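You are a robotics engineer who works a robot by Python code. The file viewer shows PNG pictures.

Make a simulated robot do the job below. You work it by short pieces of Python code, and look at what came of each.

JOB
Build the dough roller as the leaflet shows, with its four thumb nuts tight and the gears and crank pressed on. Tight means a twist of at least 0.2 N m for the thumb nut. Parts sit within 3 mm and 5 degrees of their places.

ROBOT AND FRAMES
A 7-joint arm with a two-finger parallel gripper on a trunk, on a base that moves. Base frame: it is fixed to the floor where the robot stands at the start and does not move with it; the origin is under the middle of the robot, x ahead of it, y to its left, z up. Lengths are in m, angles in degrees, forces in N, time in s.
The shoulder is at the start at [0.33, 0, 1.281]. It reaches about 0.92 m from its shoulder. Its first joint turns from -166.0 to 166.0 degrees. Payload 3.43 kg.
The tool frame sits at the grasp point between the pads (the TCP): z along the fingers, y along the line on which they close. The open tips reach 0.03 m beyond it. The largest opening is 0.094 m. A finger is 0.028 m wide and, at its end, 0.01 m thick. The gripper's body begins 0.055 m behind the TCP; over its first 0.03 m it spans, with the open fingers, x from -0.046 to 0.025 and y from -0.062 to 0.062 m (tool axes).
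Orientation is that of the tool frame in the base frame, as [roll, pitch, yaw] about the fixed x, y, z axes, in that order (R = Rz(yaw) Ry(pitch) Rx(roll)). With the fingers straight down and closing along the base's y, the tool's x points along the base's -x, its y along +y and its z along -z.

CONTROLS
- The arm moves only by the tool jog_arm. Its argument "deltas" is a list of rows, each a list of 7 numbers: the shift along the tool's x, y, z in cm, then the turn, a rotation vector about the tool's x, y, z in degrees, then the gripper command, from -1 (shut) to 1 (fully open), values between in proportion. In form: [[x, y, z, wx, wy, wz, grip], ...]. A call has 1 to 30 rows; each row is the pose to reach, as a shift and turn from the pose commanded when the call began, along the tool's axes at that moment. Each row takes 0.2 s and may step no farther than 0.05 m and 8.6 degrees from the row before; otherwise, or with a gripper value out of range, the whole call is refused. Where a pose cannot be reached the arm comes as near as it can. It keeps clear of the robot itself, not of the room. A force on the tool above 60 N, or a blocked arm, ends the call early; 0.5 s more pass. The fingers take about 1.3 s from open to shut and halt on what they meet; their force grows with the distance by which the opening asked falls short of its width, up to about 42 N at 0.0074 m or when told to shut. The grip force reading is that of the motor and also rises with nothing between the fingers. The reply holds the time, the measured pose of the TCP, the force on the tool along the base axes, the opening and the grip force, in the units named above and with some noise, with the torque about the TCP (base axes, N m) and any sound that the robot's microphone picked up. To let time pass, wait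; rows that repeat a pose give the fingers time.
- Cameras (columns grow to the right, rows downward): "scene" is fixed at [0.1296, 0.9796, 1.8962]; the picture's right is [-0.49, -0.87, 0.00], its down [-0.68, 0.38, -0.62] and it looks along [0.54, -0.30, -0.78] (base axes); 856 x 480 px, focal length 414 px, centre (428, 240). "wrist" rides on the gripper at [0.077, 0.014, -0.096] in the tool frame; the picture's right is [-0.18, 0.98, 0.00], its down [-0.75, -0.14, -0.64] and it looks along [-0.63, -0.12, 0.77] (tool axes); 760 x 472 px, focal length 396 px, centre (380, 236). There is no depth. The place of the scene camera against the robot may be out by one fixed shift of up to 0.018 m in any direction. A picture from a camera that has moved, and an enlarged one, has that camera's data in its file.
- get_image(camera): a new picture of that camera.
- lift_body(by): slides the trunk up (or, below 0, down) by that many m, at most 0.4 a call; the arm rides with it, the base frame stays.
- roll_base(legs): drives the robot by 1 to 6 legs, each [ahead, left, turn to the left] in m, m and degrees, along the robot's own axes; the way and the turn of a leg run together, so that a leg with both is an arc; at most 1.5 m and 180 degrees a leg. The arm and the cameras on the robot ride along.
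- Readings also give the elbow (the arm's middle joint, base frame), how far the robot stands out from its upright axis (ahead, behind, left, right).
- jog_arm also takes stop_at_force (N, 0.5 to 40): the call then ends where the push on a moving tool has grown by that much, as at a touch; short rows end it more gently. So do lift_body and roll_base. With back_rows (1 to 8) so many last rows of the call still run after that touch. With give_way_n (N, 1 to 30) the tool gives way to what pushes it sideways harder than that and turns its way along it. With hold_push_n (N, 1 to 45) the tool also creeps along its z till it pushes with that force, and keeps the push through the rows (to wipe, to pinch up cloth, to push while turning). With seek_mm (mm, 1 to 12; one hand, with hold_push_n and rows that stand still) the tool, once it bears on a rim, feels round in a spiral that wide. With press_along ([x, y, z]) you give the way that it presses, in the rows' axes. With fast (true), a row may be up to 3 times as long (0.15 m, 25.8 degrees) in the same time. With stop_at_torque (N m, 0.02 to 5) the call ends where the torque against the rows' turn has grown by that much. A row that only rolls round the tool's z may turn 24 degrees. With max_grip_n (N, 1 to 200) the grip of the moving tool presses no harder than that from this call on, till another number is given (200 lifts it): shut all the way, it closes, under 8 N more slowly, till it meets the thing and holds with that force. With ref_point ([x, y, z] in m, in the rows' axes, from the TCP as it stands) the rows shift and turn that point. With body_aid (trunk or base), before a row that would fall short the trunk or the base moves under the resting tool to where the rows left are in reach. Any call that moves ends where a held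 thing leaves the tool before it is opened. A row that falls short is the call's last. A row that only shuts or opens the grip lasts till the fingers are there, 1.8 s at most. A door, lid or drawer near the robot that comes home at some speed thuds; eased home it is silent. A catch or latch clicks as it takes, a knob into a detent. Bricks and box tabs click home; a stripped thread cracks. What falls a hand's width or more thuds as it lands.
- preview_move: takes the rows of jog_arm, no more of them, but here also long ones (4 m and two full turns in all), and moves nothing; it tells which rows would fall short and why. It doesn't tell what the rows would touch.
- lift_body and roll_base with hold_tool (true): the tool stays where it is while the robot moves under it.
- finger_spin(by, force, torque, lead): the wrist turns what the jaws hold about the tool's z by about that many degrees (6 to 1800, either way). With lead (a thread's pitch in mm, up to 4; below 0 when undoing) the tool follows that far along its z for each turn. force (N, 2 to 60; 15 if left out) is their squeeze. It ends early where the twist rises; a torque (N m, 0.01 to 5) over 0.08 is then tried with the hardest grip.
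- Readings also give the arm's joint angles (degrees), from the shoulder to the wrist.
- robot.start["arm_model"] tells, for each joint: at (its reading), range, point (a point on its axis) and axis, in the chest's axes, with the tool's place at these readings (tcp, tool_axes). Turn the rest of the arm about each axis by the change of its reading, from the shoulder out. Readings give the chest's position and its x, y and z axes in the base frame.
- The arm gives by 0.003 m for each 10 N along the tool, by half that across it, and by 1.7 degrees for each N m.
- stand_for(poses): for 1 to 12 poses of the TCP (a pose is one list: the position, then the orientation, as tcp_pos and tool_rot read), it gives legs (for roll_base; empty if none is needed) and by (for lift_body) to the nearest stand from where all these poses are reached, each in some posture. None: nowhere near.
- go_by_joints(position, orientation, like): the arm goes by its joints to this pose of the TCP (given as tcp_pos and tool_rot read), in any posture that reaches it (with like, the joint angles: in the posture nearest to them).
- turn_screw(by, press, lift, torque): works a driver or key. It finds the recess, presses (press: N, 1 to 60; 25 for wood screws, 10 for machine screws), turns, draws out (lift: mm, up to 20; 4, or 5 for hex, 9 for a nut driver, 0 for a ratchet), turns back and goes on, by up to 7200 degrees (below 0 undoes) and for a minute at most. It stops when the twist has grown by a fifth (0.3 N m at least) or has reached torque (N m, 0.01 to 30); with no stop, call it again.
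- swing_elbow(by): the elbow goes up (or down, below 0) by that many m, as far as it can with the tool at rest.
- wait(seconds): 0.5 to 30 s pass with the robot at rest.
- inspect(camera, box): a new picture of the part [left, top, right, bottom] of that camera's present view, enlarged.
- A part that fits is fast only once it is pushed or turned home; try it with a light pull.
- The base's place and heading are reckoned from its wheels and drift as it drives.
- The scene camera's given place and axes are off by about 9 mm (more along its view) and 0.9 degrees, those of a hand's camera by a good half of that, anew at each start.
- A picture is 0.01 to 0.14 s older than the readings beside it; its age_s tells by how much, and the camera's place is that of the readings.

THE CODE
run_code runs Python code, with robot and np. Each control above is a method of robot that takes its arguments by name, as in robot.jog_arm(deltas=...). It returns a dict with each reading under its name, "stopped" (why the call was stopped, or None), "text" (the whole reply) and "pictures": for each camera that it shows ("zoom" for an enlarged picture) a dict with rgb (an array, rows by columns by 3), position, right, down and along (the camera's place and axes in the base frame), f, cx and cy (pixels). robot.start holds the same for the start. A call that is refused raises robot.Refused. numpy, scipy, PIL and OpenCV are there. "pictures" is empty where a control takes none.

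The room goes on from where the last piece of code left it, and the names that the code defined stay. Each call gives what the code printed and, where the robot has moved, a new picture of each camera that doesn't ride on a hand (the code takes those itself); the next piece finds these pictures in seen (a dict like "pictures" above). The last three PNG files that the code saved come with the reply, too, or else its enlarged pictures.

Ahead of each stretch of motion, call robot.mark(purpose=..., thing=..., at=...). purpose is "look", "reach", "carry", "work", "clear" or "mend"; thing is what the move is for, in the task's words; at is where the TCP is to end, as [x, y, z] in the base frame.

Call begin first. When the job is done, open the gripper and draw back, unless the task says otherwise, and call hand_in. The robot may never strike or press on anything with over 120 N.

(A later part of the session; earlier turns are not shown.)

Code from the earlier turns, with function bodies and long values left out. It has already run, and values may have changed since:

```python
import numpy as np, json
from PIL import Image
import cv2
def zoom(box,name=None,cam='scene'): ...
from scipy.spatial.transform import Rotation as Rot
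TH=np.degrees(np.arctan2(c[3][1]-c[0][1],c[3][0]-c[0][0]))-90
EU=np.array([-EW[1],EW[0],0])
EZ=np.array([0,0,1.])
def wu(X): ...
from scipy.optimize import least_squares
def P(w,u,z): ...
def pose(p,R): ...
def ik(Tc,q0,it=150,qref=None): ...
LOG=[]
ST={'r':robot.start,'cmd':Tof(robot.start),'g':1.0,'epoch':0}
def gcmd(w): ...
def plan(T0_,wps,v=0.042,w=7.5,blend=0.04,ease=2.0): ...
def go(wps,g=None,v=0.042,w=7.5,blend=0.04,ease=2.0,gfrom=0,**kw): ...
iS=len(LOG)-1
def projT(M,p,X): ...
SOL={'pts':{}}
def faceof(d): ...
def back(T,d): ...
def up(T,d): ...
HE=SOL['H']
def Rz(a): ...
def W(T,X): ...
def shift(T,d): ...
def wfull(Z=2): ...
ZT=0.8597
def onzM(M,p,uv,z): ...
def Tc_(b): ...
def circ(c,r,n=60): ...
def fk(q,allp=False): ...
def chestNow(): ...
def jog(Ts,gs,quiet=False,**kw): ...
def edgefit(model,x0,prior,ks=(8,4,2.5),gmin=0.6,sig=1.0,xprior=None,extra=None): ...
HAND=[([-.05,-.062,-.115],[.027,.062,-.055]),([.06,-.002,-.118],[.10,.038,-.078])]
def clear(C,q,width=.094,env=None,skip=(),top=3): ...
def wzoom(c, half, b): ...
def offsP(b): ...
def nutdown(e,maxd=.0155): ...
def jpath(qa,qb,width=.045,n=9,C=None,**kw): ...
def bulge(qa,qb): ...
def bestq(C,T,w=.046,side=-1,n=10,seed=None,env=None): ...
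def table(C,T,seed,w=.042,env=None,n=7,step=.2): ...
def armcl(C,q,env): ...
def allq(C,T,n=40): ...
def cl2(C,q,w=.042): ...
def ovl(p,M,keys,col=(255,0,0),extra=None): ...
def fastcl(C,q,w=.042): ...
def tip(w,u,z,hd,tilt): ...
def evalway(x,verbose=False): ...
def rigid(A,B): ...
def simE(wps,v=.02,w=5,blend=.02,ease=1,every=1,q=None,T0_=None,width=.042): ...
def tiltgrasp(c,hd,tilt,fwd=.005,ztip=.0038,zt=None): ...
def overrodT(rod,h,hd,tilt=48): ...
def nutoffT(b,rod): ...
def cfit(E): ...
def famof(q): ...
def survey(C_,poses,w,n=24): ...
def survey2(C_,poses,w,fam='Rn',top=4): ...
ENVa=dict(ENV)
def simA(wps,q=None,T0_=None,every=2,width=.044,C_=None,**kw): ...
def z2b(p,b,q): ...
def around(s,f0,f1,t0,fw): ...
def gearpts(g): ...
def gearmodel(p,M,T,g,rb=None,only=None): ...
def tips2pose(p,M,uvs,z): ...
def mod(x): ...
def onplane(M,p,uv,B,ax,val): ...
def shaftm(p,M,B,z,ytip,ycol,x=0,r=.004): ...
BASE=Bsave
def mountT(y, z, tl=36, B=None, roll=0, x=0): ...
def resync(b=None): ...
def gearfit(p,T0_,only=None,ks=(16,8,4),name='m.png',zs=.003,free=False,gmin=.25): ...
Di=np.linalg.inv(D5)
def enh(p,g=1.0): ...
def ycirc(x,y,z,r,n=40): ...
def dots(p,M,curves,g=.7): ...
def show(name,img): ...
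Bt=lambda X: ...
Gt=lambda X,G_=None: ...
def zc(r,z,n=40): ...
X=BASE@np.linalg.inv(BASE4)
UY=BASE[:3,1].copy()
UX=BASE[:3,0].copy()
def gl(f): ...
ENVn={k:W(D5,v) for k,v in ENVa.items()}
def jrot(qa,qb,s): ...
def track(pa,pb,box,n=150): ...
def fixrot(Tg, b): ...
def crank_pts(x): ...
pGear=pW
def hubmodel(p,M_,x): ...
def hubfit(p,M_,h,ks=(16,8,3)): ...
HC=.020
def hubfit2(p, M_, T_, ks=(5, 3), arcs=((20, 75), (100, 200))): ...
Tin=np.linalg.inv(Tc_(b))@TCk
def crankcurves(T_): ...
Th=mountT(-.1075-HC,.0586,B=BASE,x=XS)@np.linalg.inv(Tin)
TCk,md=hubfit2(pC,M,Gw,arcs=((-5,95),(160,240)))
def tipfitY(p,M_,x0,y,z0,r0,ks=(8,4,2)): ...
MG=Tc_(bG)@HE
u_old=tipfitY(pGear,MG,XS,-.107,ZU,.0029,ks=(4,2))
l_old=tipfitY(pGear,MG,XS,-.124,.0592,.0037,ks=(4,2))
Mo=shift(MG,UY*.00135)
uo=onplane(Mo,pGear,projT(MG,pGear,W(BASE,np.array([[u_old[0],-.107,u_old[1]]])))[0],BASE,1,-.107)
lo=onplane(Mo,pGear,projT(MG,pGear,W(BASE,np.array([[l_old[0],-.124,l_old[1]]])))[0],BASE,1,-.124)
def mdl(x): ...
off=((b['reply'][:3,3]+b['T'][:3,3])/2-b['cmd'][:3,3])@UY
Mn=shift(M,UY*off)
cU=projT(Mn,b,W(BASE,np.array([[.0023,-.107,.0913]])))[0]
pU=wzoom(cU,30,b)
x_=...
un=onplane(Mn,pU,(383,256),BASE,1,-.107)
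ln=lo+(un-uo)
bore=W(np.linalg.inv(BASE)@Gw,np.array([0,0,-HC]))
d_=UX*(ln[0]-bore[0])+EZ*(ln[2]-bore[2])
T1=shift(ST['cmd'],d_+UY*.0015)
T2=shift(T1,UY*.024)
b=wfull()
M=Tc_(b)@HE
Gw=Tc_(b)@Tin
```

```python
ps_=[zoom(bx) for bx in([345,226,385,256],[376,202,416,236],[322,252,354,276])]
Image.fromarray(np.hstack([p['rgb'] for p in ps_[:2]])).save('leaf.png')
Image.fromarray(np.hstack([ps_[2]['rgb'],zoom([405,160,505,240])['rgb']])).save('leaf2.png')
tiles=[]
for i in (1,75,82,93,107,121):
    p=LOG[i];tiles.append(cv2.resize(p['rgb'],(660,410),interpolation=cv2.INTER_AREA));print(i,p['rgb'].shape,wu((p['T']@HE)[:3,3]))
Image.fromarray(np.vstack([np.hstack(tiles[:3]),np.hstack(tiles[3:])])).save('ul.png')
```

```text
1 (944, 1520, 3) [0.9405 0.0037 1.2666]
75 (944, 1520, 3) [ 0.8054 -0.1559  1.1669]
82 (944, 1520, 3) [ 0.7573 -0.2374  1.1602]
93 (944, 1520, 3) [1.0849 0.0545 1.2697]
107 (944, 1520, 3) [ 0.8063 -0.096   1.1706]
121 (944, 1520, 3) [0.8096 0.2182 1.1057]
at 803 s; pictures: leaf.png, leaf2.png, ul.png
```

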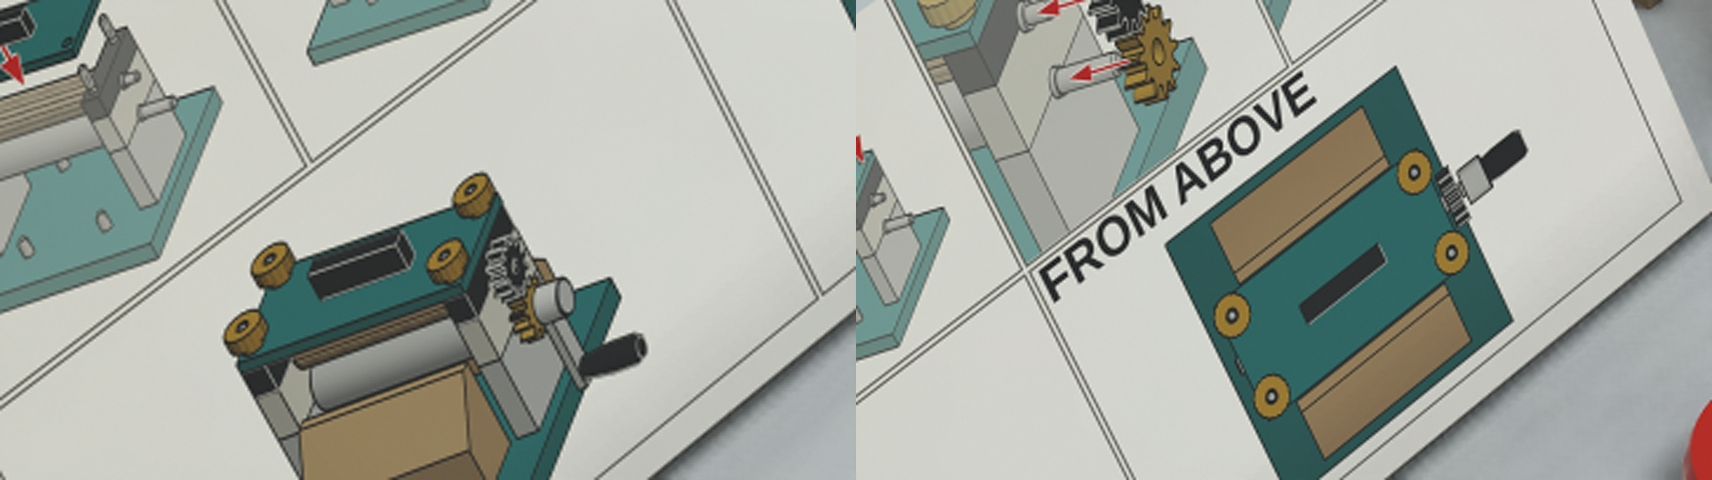

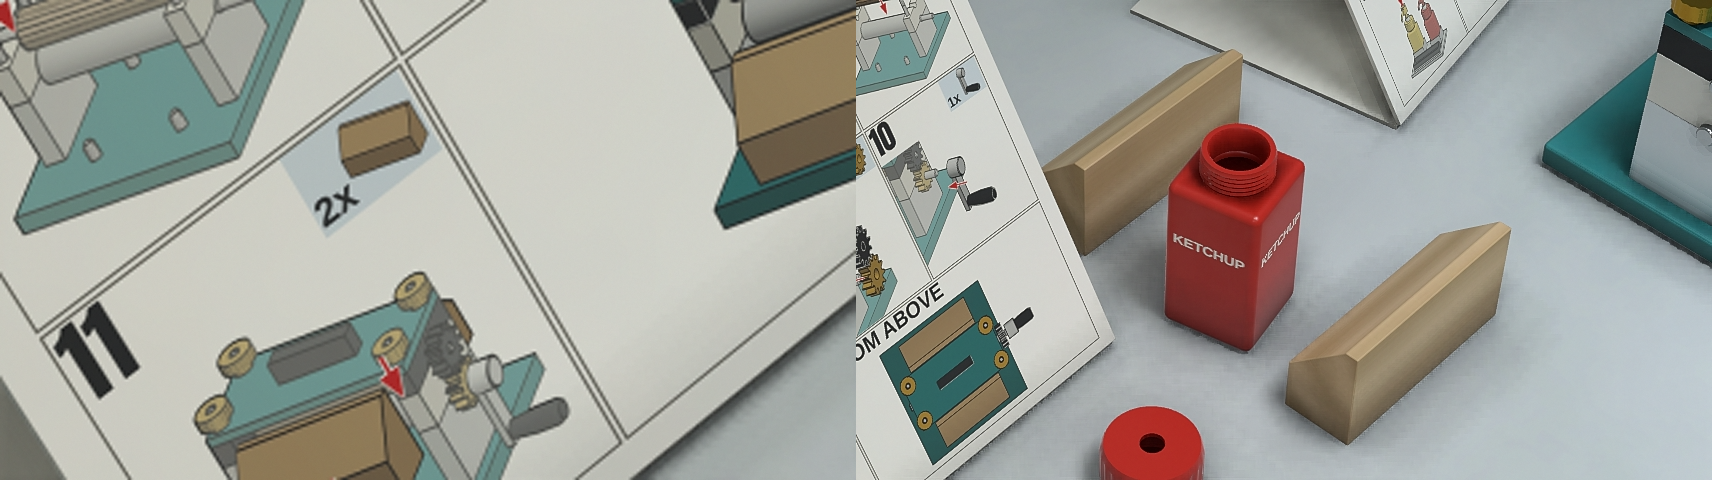

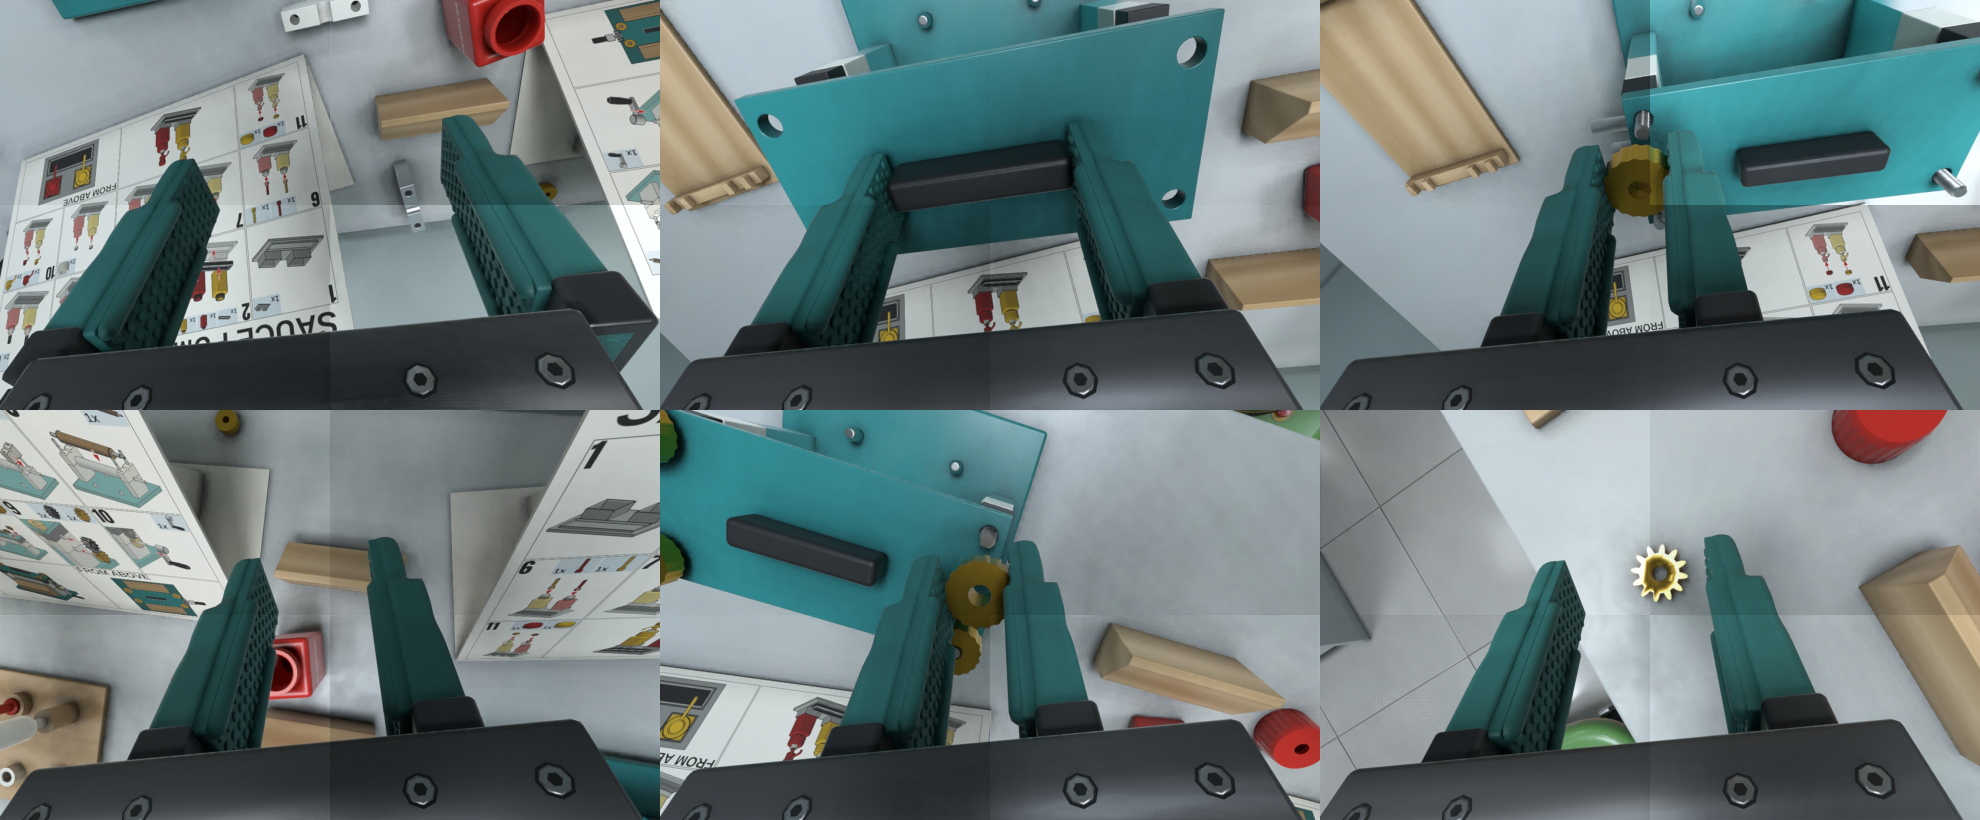

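```python
pz=zoom([380,205,420,240]);im=pz['rgb'];print(im.shape)
Image.fromarray(cv2.resize(im,None,fx=2,fy=2,interpolation=cv2.INTER_CUBIC)).save('leaf.png')
p=LOG[107];Image.fromarray(cv2.resize(p['rgb'][440:760,960:1480],None,fx=3,fy=3,interpolation=cv2.INTER_CUBIC)).save('r107.png')
pz2=zoom([345,232,393,268]);Image.fromarray(cv2.resize(pz2['rgb'],None,fx=2,fy=2,interpolation=cv2.INTER_CUBIC)).save('leaf2.png')
```

```text
(480, 856, 3)
at 803 s; pictures: leaf.png, r107.png, leaf2.png
```

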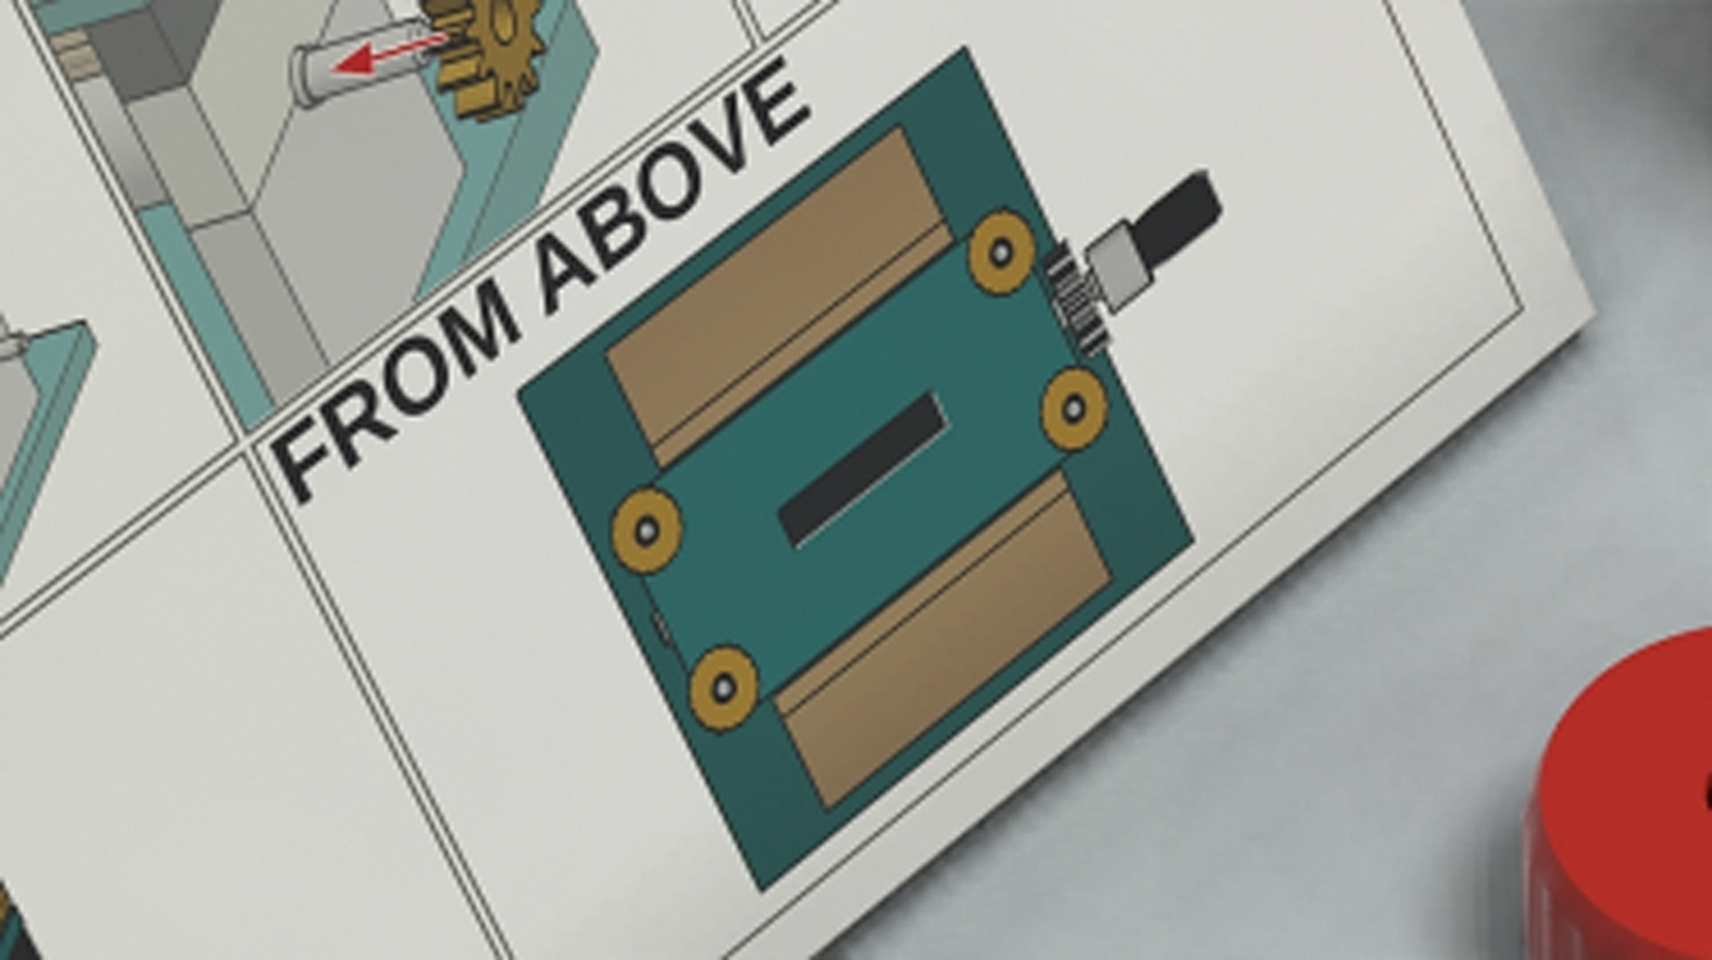

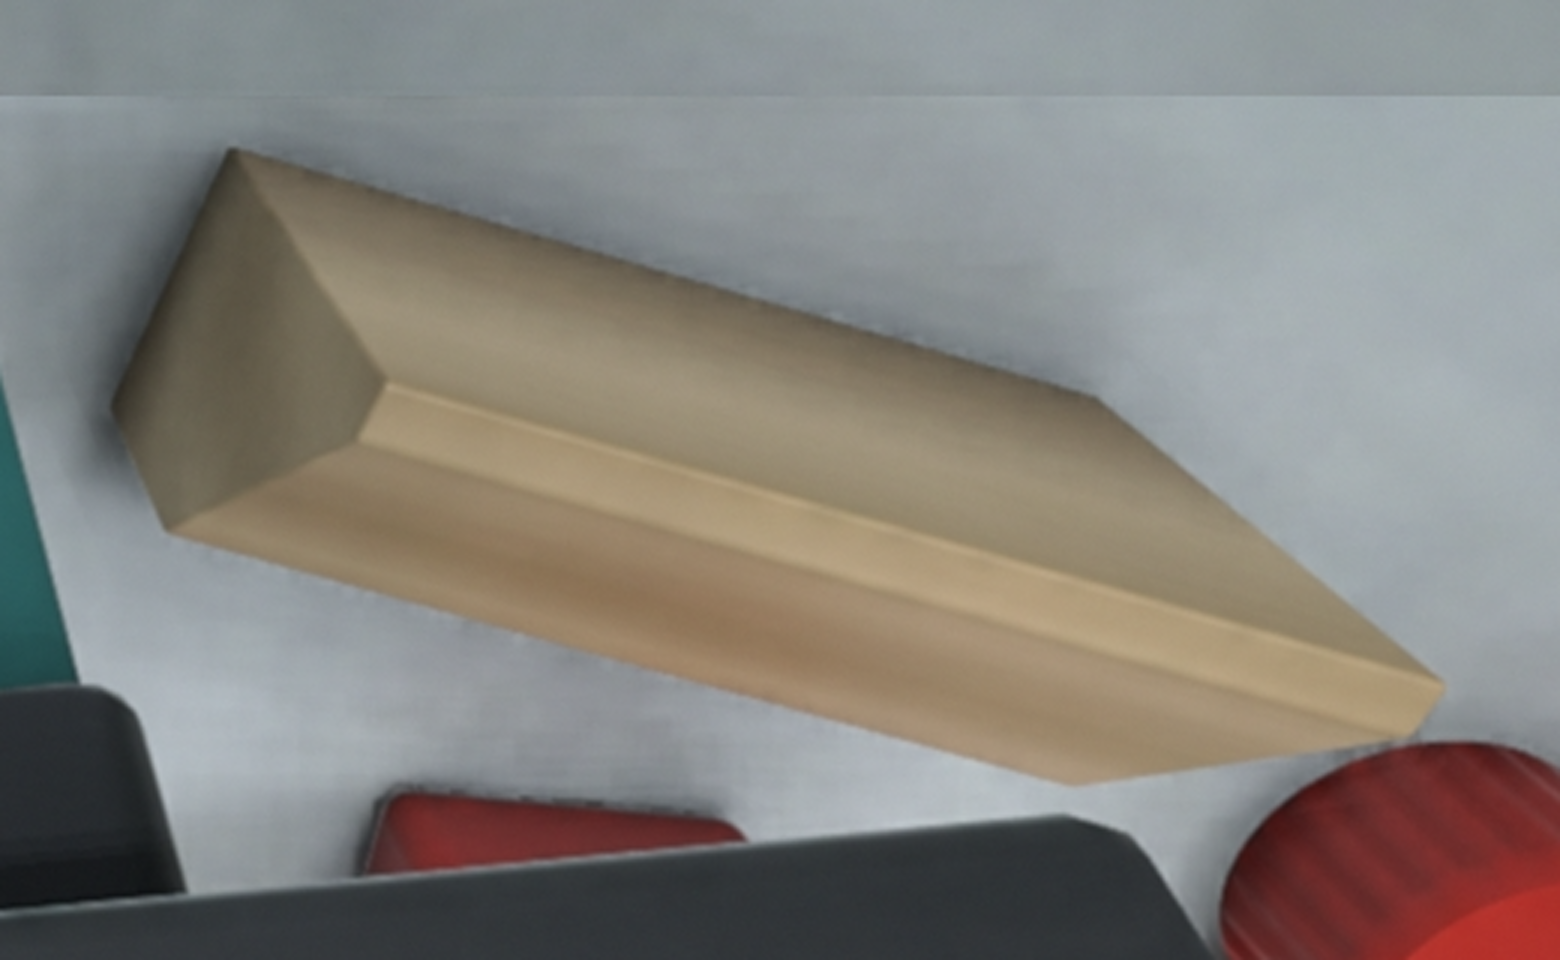

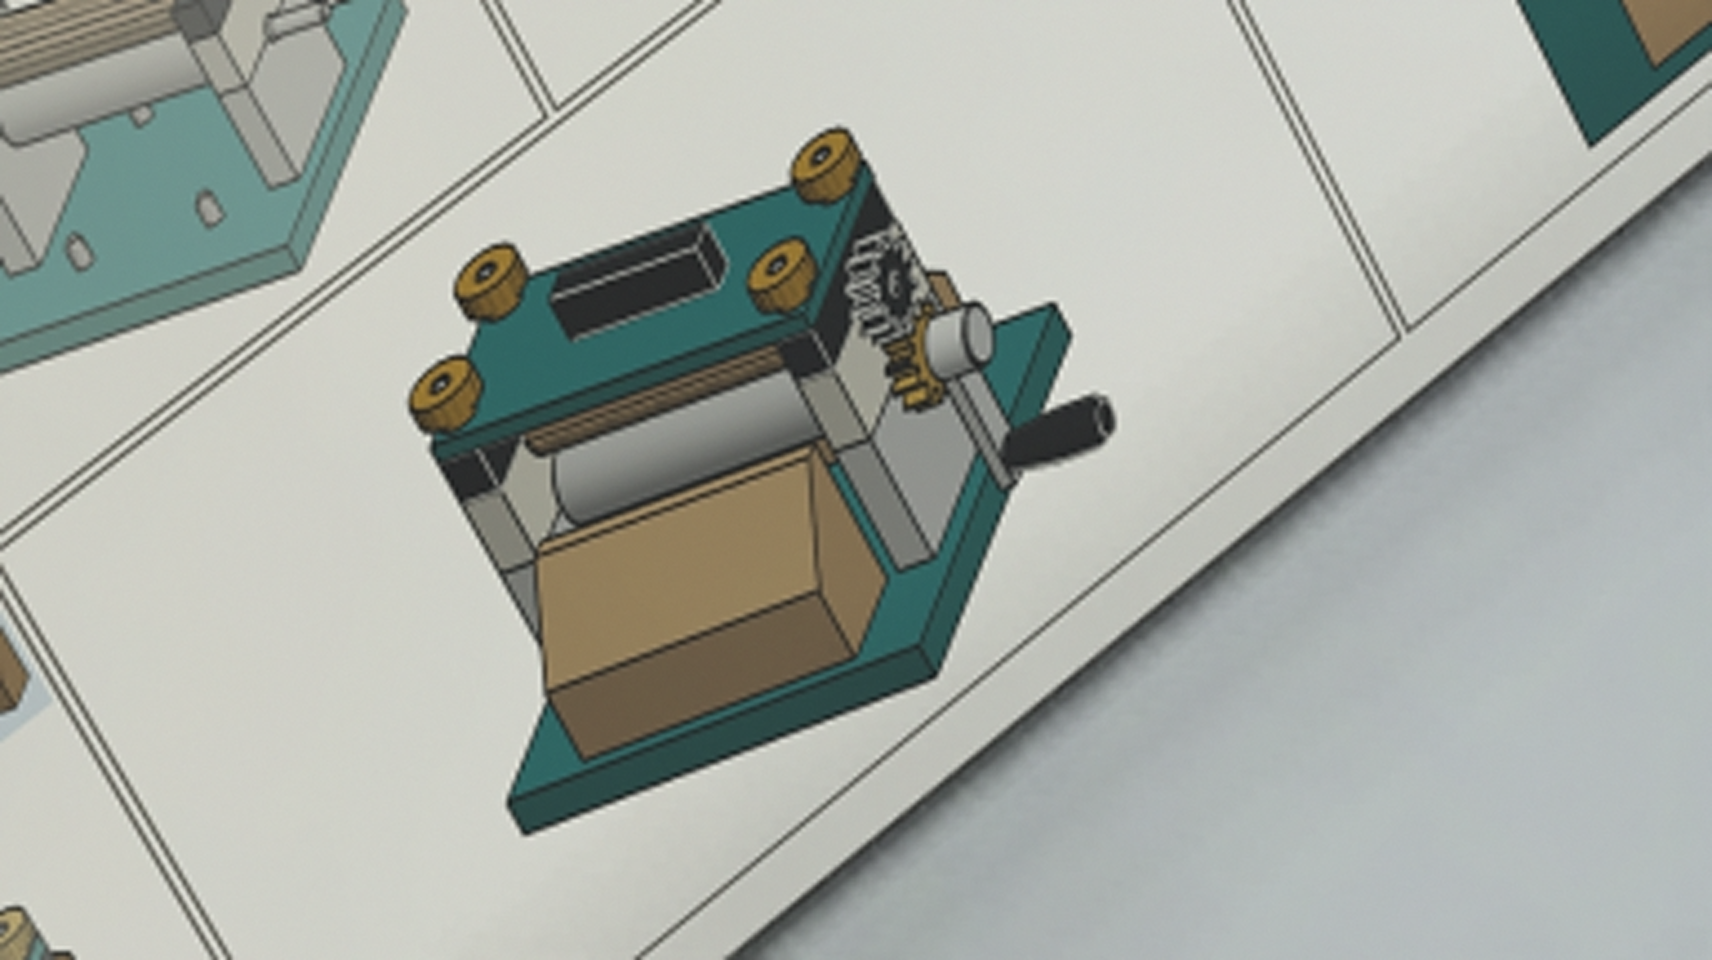

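```python
Hh=cv2.getPerspectiveTransform(np.float32([(1001,252),(1073,409),(723,688),(646,530)]),np.float32([(30,-80),(-30,-80),(-30,80),(30,80)]))
src=np.float32([[(605,353),(900,125),(952,240),(662,470),(651,447),(941,219),(776,697),(1061,468),(1112,578),(828,810),(517,393),(966,46),(1194,540),(763,891),(1045,255),(1063,241),(1085,257),(1128,219),(1203,172)]])
print(cv2.perspectiveTransform(src,Hh)[0].round(1))
# ramp corners in picture 107
p=LOG[107];M_=Tc_(p)@HE
uv=np.array([(232,147),(110,408),(167,533),(358,443),(386,381),(1098,396),(1445,684),(1411,736),(1080,787)])/3+[960,440]-1/3
def rampP(x):
    w_,u_,yaw,Wd,H,h,t,L=x
    T_=pose(P(w_,u_,ZT),Rz(TH+yaw))
    return W(T_,np.array([[0,-L/2,0],[Wd,-L/2,0],[Wd,-L/2,h],[t,-L/2,H],[0,-L/2,H],[0,L/2,0],[0,L/2,H],[t,L/2,H],[Wd,L/2,h]]))
s=least_squares(lambda x:(projT(M_,p,rampP(x))-uv).ravel(),[.914,.1,0,.046,.06,.036,.008,.132],x_scale=[.001,.001,1,.001,.001,.001,.001,.001]);print(s.x,np.abs(s.fun).max())
print('BASE at that time unknown; BASE now',wu(BASE[:3,3]))
```

```text
[[  86.5   65.7]
 [  86.8  -65.6]
 [  44.   -65.3]
 [  42.9   65.6]
 [  51.5   65.5]
 [  52.2  -64.9]
 [ -44.2   64.3]
 [ -44.   -66.6]
 [ -86.9  -66.7]
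 [ -87.4   65.2]
 [  94.    99.6]
 [  94.6 -100. ]
 [ -95.1 -101.1]
 [ -95.3   99.1]
 [  19.5  -94.5]
 [  19.5 -102.9]
 [  10.1 -107.9]
 [  11.3 -128.7]
 [   7.9 -162.2]]
[ 0.9074  0.1014 -0.2971  0.0433  0.0674  0.0342  0.0079  0.1314] 1.0413912023677767
BASE at that time unknown; BASE now [ 0.8629 -0.1824  0.8782]
at 803 s; pictures: none, as the robot has not moved
```

```python
p=LOG[120];M_=Tc_(p)@HE
for uv in((617,527),(760,509),(900,491),(621,557),(760,538),(900,520)): print(uv,onplane(M_,p,uv,BASE,1,-.0895)*1000)
print('HAND',HAND)
im=cv2.resize(enh(dict(rgb=p['rgb'][260:860,180:1260]),.6),None,fx=1.7,fy=1.7,interpolation=cv2.INTER_CUBIC)
wd=.0521
for s in(1,-1):
    for xx in(.014,):
        for t_,col in((0,(255,255,0)),(.010,(255,0,0)),(.016,(255,0,255)),(.02,(0,0,255))):
            Xf=np.array([[xx,s*(wd/2+t_),z_] for z_ in np.arange(.03,-.061,-.01)])
            for q_ in projT(HE,p,Xf): cv2.circle(im,tuple(np.round(((q_-[180,260]+.5)*1.7-.5)*8).astype(int)),24,col,-1,cv2.LINE_AA,3)
Image.fromarray(im).save('ul.png')
```

```text
(617, 527) [ 42.1288 -89.5    112.5994]
(760, 509) [  6.7105 -89.5    112.6807]
(900, 491) [-26.5735 -89.5    112.6692]
(621, 557) [ 42.235  -89.5    120.0205]
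(760, 538) [  7.6752 -89.5    119.5899]
(900, 520) [-25.7002 -89.5    119.4396]
HAND [([-0.05, -0.062, -0.115], [0.027, 0.062, -0.055]), ([0.06, -0.002, -0.118], [0.1, 0.038, -0.078])]
at 803 s; pictures: ul.png
```

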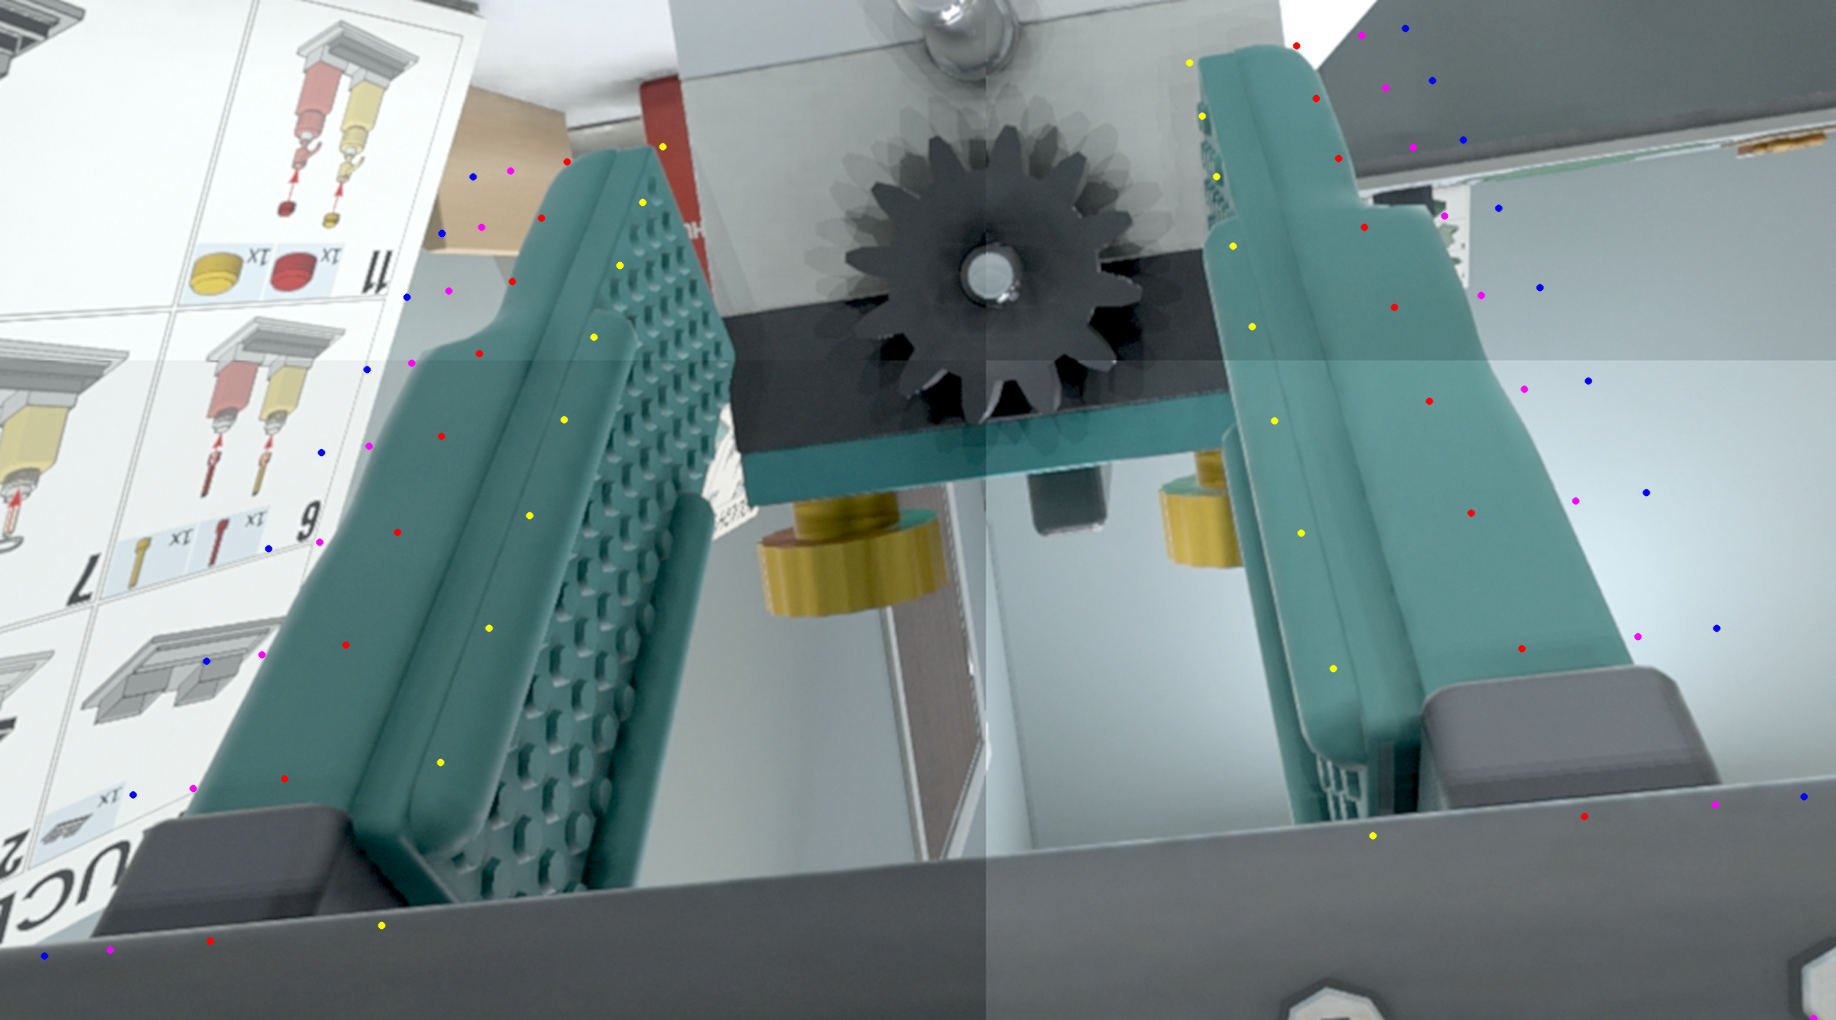

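```python
RW,RHt,Rh,Rt_,RLn=.0433,.0674,.0342,.008,.1314
def rampV(T_): return W(T_,np.array([[x_,s*RLn/2,z_] for s in(-1,1) for x_,z_ in((0,0),(RW,0),(RW,Rh),(Rt_,RHt),(0,RHt))]))
RE=[(i+5*k,(i+1)%5+5*k) for k in(0,1) for i in range(5)]+[(i,i+5) for i in range(5)]
def rampcurves(T_,es=None,n=14,lo=.08):
    V=rampV(T_);return [V[a]+(V[c_]-V[a])*np.linspace(lo,1-lo,n)[:,None] for k,(a,c_) in enumerate(RE) if es is None or k in es]
p=LOG[121];M_=Tc_(p)@HE
TRA=pose(P(.9074,.1014,ZT),Rz(TH-.3));TRA=X@TRA;print(wu(TRA[:3,3]))
im=dots(p,M_,[(c_,(255,0,0)) for c_ in rampcurves(TRA)])[200:900,1100:1520]
HT=.0265
def rampgrasp(T_,side=-1): return T_@pose([RW/2,0,HT+.03],np.array([[0,side,0],[side,0,0],[0,0,-1.]]).T)
def rampplace(B,sx,th,zm,dx=0,dy=0):
    # hole mouths over the pins (sx=+1 back, -1 front), leaning outward by th, mouths at height zm
    return B@pose([0,0,0],Rz(0 if sx>0 else 180))@pose([.0521+dx,dy,zm],Rot.from_euler('y',th,degrees=True).as_matrix())@pose([-.008,0,0],np.eye(3))
TgA=rampgrasp(TRA);print(wu(TgA[:3,3]),faceof(-TgA[:3,0]),np.linalg.det(TgA[:3,:3]))
TinR=np.linalg.inv(TgA)@TRA
C=chestNow();q0=np.array(ST['r']['joint angles'],float)
TpA=up(TgA,.075);qa_,_,_=ik(np.linalg.inv(C)@TpA,np.array([-20.,80,-100,100,60,-70,0]),60);print(qa_.round(0))
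Ta=back(ST['cmd'],.045)
way=[Ta,pose(P(.86,-.355,1.085),jrot(q0,qa_,.12)),pose(P(.925,-.17,1.122),jrot(q0,qa_,.5)),pose(P(.925,.05,1.10),TgA[:3,:3]),TpA]
qe=simA([Di@T_ for T_ in way],width=.062,every=2,blend=[.02,.06,.08,.06])
qg=simA([Di@TgA],q=qe,T0_=Di@TpA,width=.062,every=2);print(wu(W(C,fk(qg,True)[1][3])),[x for x in clear(C,qg,.062,env=ENVn,top=12) if x[2]!='rampA'][:5])
Te=rampplace(BASE,1,10,.02)@np.linalg.inv(TinR);print(wu(Te[:3,3]))
way2=[up(TgA,.06),pose(P(.975,-.02,.985),Te[:3,:3]),shift(Te,UX*.02+EZ*.03),Te]
qp=simA([Di@T_ for T_ in way2],q=qg,T0_=Di@TgA,width=.042,every=2);print(wu(W(C,fk(qp,True)[1][3])),[x for x in clear(C,qp,.042,env=ENVn,top=12)][:8])
Image.fromarray(im).save('ul.png')
```

```text
[0.9079 0.0935 0.8593]
[0.9296 0.0932 0.9158] 89.241844538558 0.9999999999999999
[-39.  79. -99.  89.  79. -81.   7.]
[ 0.867 -0.331  0.951] [  74.   53. -119.  130.   86.  -51.  -87.]  [(0.031, 'finger', 'asm'), (0.032, 'finger', 'asm')]
[ 0.863 -0.357  1.011] [  72.   60. -109.  135.   93.  -57.  -80.]  [(0.05, 'finger', 'asm'), (0.058, 'finger', 'asm')]
[ 0.882 -0.328  1.084] [ 57.  68. -96. 138.  97. -63. -59.]  [(0.052, 'finger', 'asm'), (0.062, 'finger', 'asm')]
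[ 0.908 -0.253  1.105] [ 36.  76. -91. 136.  95. -67. -36.]  [(0.052, 'finger', 'asm'), (0.066, 'finger', 'asm')]
[ 0.929 -0.173  1.116] [ 16.  83. -89. 128.  97. -72. -21.]  [(0.067, 'finger', 'asm'), (0.092, 'finger', 'asm')]
[ 0.936 -0.09   1.115] [ -2.  88. -91. 121.  94. -75.  -6.]  [(0.069, 'finger', 'asm'), (0.078, 'finger', 'asm')]
[ 0.934 -0.007  1.107] [-18.  91. -94. 112.  91. -79.   6.]  [(0.091, 'finger', 'asm'), (0.107, 'finger', 'asm')]
[0.934 0.064 1.068] [-33.  90. -99.  99.  88. -81.  10.]  [(0.058, 'finger', 'ketchup'), (0.109, 'finger', 'ketchup')]
[0.936 0.093 1.001] [ -39.   84. -103.   90.   84.  -77.    9.]  [(0.014, 'finger', 'ketchup'), (0.047, 'finger', 'rampA')]
[0.937 0.097 0.991] [ -40.   83. -104.   89.   83.  -76.    8.]  [(0.013, 'finger', 'ketchup'), (0.037, 'finger', 'rampA')]
worst 0.013
[0.937 0.097 0.982] [ -40.   83. -105.   88.   83.  -75.    8.]  [(0.013, 'finger', 'ketchup'), (0.028, 'finger', 'rampA')]
[0.937 0.097 0.926] [ -42.   78. -108.   83.   79.  -71.    7.]  [(0.0, 'body', 'ketchup'), (0.008, 'finger', 'rampA')]
[0.937 0.097 0.916] [ -42.   77. -108.   82.   79.  -71.    6.]  [(0.0, 'body', 'ketchup'), (0.008, 'finger', 'rampA')]
worst 0.0
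[ 0.8583 -0.2232  1.2367] [(0.0, 'body', 'ketchup'), (0.013, 'finger', 'ketchup'), (0.046, 'wrist', 'ketchup'), (0.083, 'cam', 'ketchup'), (0.084, 'cam', 'asm')]
[ 0.9382 -0.1843  0.9514]
[0.937 0.097 0.926] [ -42.   78. -108.   83.   79.  -71.    7.]  [(0.0, 'body', 'ketchup'), (0.0, 'finger', 'rampA')]
[0.949 0.067 0.978] [ -36.   82. -104.   89.   85.  -75.    5.]  [(0.017, 'finger', 'ketchup'), (0.024, 'finger', 'rampA')]
[ 0.978 -0.008  0.984] [ -26.   83. -103.   91.   91.  -78.   -4.]  [(0.043, 'finger', 'rampA'), (0.051, 'finger', 'rampA')]
[ 0.978 -0.088  0.984] [ -15.   83. -105.  100.   91.  -77.   -7.]  [(0.02, 'finger', 'asm'), (0.033, 'body', 'asm')]
[ 0.97  -0.167  0.98 ] [  -3.   84. -108.  109.   89.  -76.   -9.]  [(0.013, 'finger', 'asm'), (0.029, 'body', 'asm')]
[ 0.95  -0.18   0.952] [  -1.   82. -112.  112.   85.  -74.   -8.]  [(0.0, 'finger', 'asm'), (0.014, 'body', 'asm')]
worst 0.0
[ 0.84   -0.4807  1.2695] [(0.0, 'finger', 'asm'), (0.014, 'body', 'asm'), (0.021, 'cam', 'asm'), (0.05, 'finger', 'asm'), (0.058, 'wrist', 'asm'), (0.103, 'finger', 'leafS'), (0.104, 'body', 'leafS'), (0.107, 'fore', 'asm')]
at 803 s; pictures: ul.png
```

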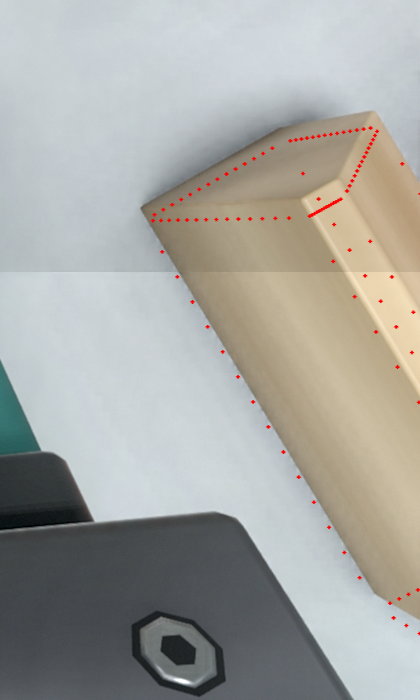

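```python
pk=zoom([405,160,505,240]);Ms=SOL['Ms'][iS]
def ray(Mc,p,uv): return Mc[:3,3],Mc[:3,:3]@np.r_[(np.asarray(uv,float)+.5-[p['cx'],p['cy']])/p['f'],1]
# scene camera pose in the present epoch from the ramp A corners and the table
uvA=np.array([(1346-856,444),(1286-856,402),(1287-856,365),(1356-856,362),(1511-856,226),(1496-856,313)])
V=rampV(shift(TRA,EU*.0035));idx=[5,6,7,9,4,0]
s=least_squares(lambda d:(projT(shift(Ms,d),pk,V[idx])-uvA).ravel(),np.zeros(3),x_scale=.001);print(s.x,s.fun.round(1))
s=least_squares(lambda d:(projT(shift(Ms,np.r_[d,0]),pk,V[idx])-uvA).ravel(),np.zeros(2),x_scale=.001);print(s.x,s.fun.round(1));Ms2=shift(Ms,np.r_[s.x,0])
bot=[onzM(Ms2,pk,uv,ZT) for uv in((310,316),(392,351),(438,296))];print([wu(x) for x in bot])
for X_,uv in zip(bot,((313,183),(403,213),(449,160))):
    hs=np.linspace(.05,.15,201);e=[np.linalg.norm(projT(Ms2,pk,(X_+EZ*h)[None])[0]-uv) for h in hs];print(hs[np.argmin(e)],min(e))
kc=(bot[0]+bot[2])/2;e=[np.linalg.norm(projT(Ms2,pk,(kc+EZ*h)[None])[0]-(382,147)) for h in hs];print('neck',wu(kc),hs[np.argmin(e)],min(e))
print('ramp B',[wu(onzM(Ms2,pk,uv,z_)) for uv,z_ in(((1085-856,255),ZT),((1089-856,168),ZT+RHt),((1243-856,55),ZT+RHt),((1043-856,172),ZT+Rh))])
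p=LOG[107];M_=X@Tc_(p)@HE
print([wu(onzM(M_,p,np.array(uv)/3+[960,440],ZT)) for uv in((385,793),(735,822))])
Image.fromarray(cv2.resize(pk['rgb'],None,fx=2,fy=2,interpolation=cv2.INTER_CUBIC)).save('ul.png')
```

```text
[-0.0074 -0.0061 -0.0021] [-0.6  1.  -2.1  0.8  0.9 -4.6  0.  -1.7  1.4  2.9  0.3  1.8]
[-0.0089 -0.0049] [-0.5  0.8 -1.9  0.7  1.1 -4.6  0.1 -1.7  1.1  3.2  0.1  1.9]
[array([1.0416, 0.158 , 0.8597]), array([0.9909, 0.1468, 0.8597]), array([0.9991, 0.0974, 0.8597])]
0.10200000000000001 1.8160853096951837
0.10600000000000001 0.711041376884697
0.10400000000000001 1.7043056369726297
neck [1.0204 0.1277 0.8597] 0.12050000000000001 2.5995494663853025
ramp B [array([1.107 , 0.154 , 0.8597]), array([1.1057, 0.1521, 0.9271]), array([1.1046, 0.0234, 0.9271]), array([1.1463, 0.1467, 0.8939])]
[array([1.0025, 0.0927, 0.8597]), array([0.9916, 0.1454, 0.8597])]
at 803 s; pictures: ul.png
```

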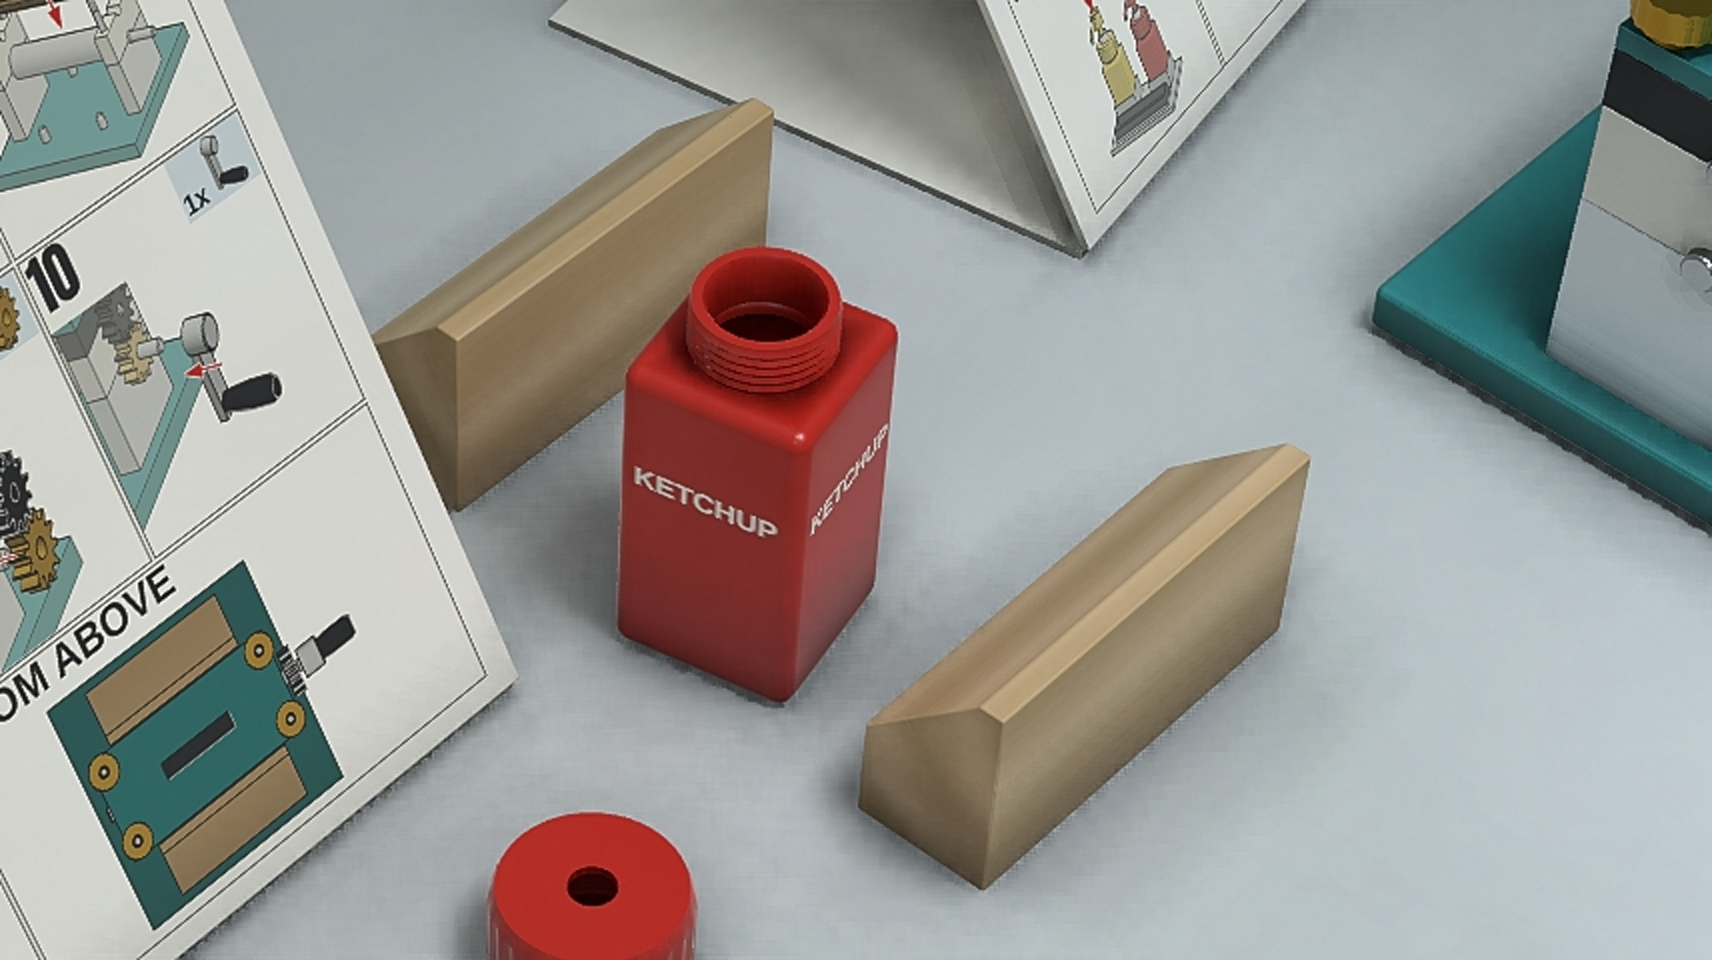

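```python
kT=pose(P(1.0207,.127,ZT),Rz(TH+11.5))
KP=np.vstack([np.array([[x_,y_,z_] for x_ in np.linspace(-.027,.027,10) for y_ in np.linspace(-.027,.027,10) for z_ in np.linspace(0,.106,12) if max(abs(x_),abs(y_))>.026 or z_>.1])]+[circ([0,0,z_],.0205,24) for z_ in(.112,.118,.124)])
ENVn['ketchup']=W(kT,KP);ENVa['ketchup']=W(Di,ENVn['ketchup'])
Tq=shift(ST['cmd'],-UY*.0008)
Ta=shift(back(Tq,.04),-UY*.004)
robot.mark(purpose='clear',thing='crank',at=list(map(float,Ta[:3,3])))
g_=gcmd(.042);Ts=plan(Tq,[Ta],v=.02)
r=jog([Tq,Tq,Tq]+Ts,[g_]*(3+len(Ts)))
b=wfull();M=Tc_(b)@HE
Image.fromarray(dots(b,M,crankcurves(Gw))[0:800,300:1250]).save('full.png')
```

```text
t=805.3 wu=[ 0.8424 -0.3604  0.9667] rot=[-134.7, 42.7, -39.2] F=[0.2, 0.5, -0.8] M=[0.0, 0.02, -0.01] w=0.0415 gf=0.0
  q=[77.1, 55.7, -116.1, 131.2, 91.4, -52.5, -90.4] elbow=[ 0.44 -0.61  1.11] chestz=1.3314 
  off target mm [-1.1  1.5  0.4] deg [-0.1  -0.23  0.15]
pic 134 pic-cmd mm [ 0.6  1.3 -1.8]
at 805 s; pictures: scene, full.png
```

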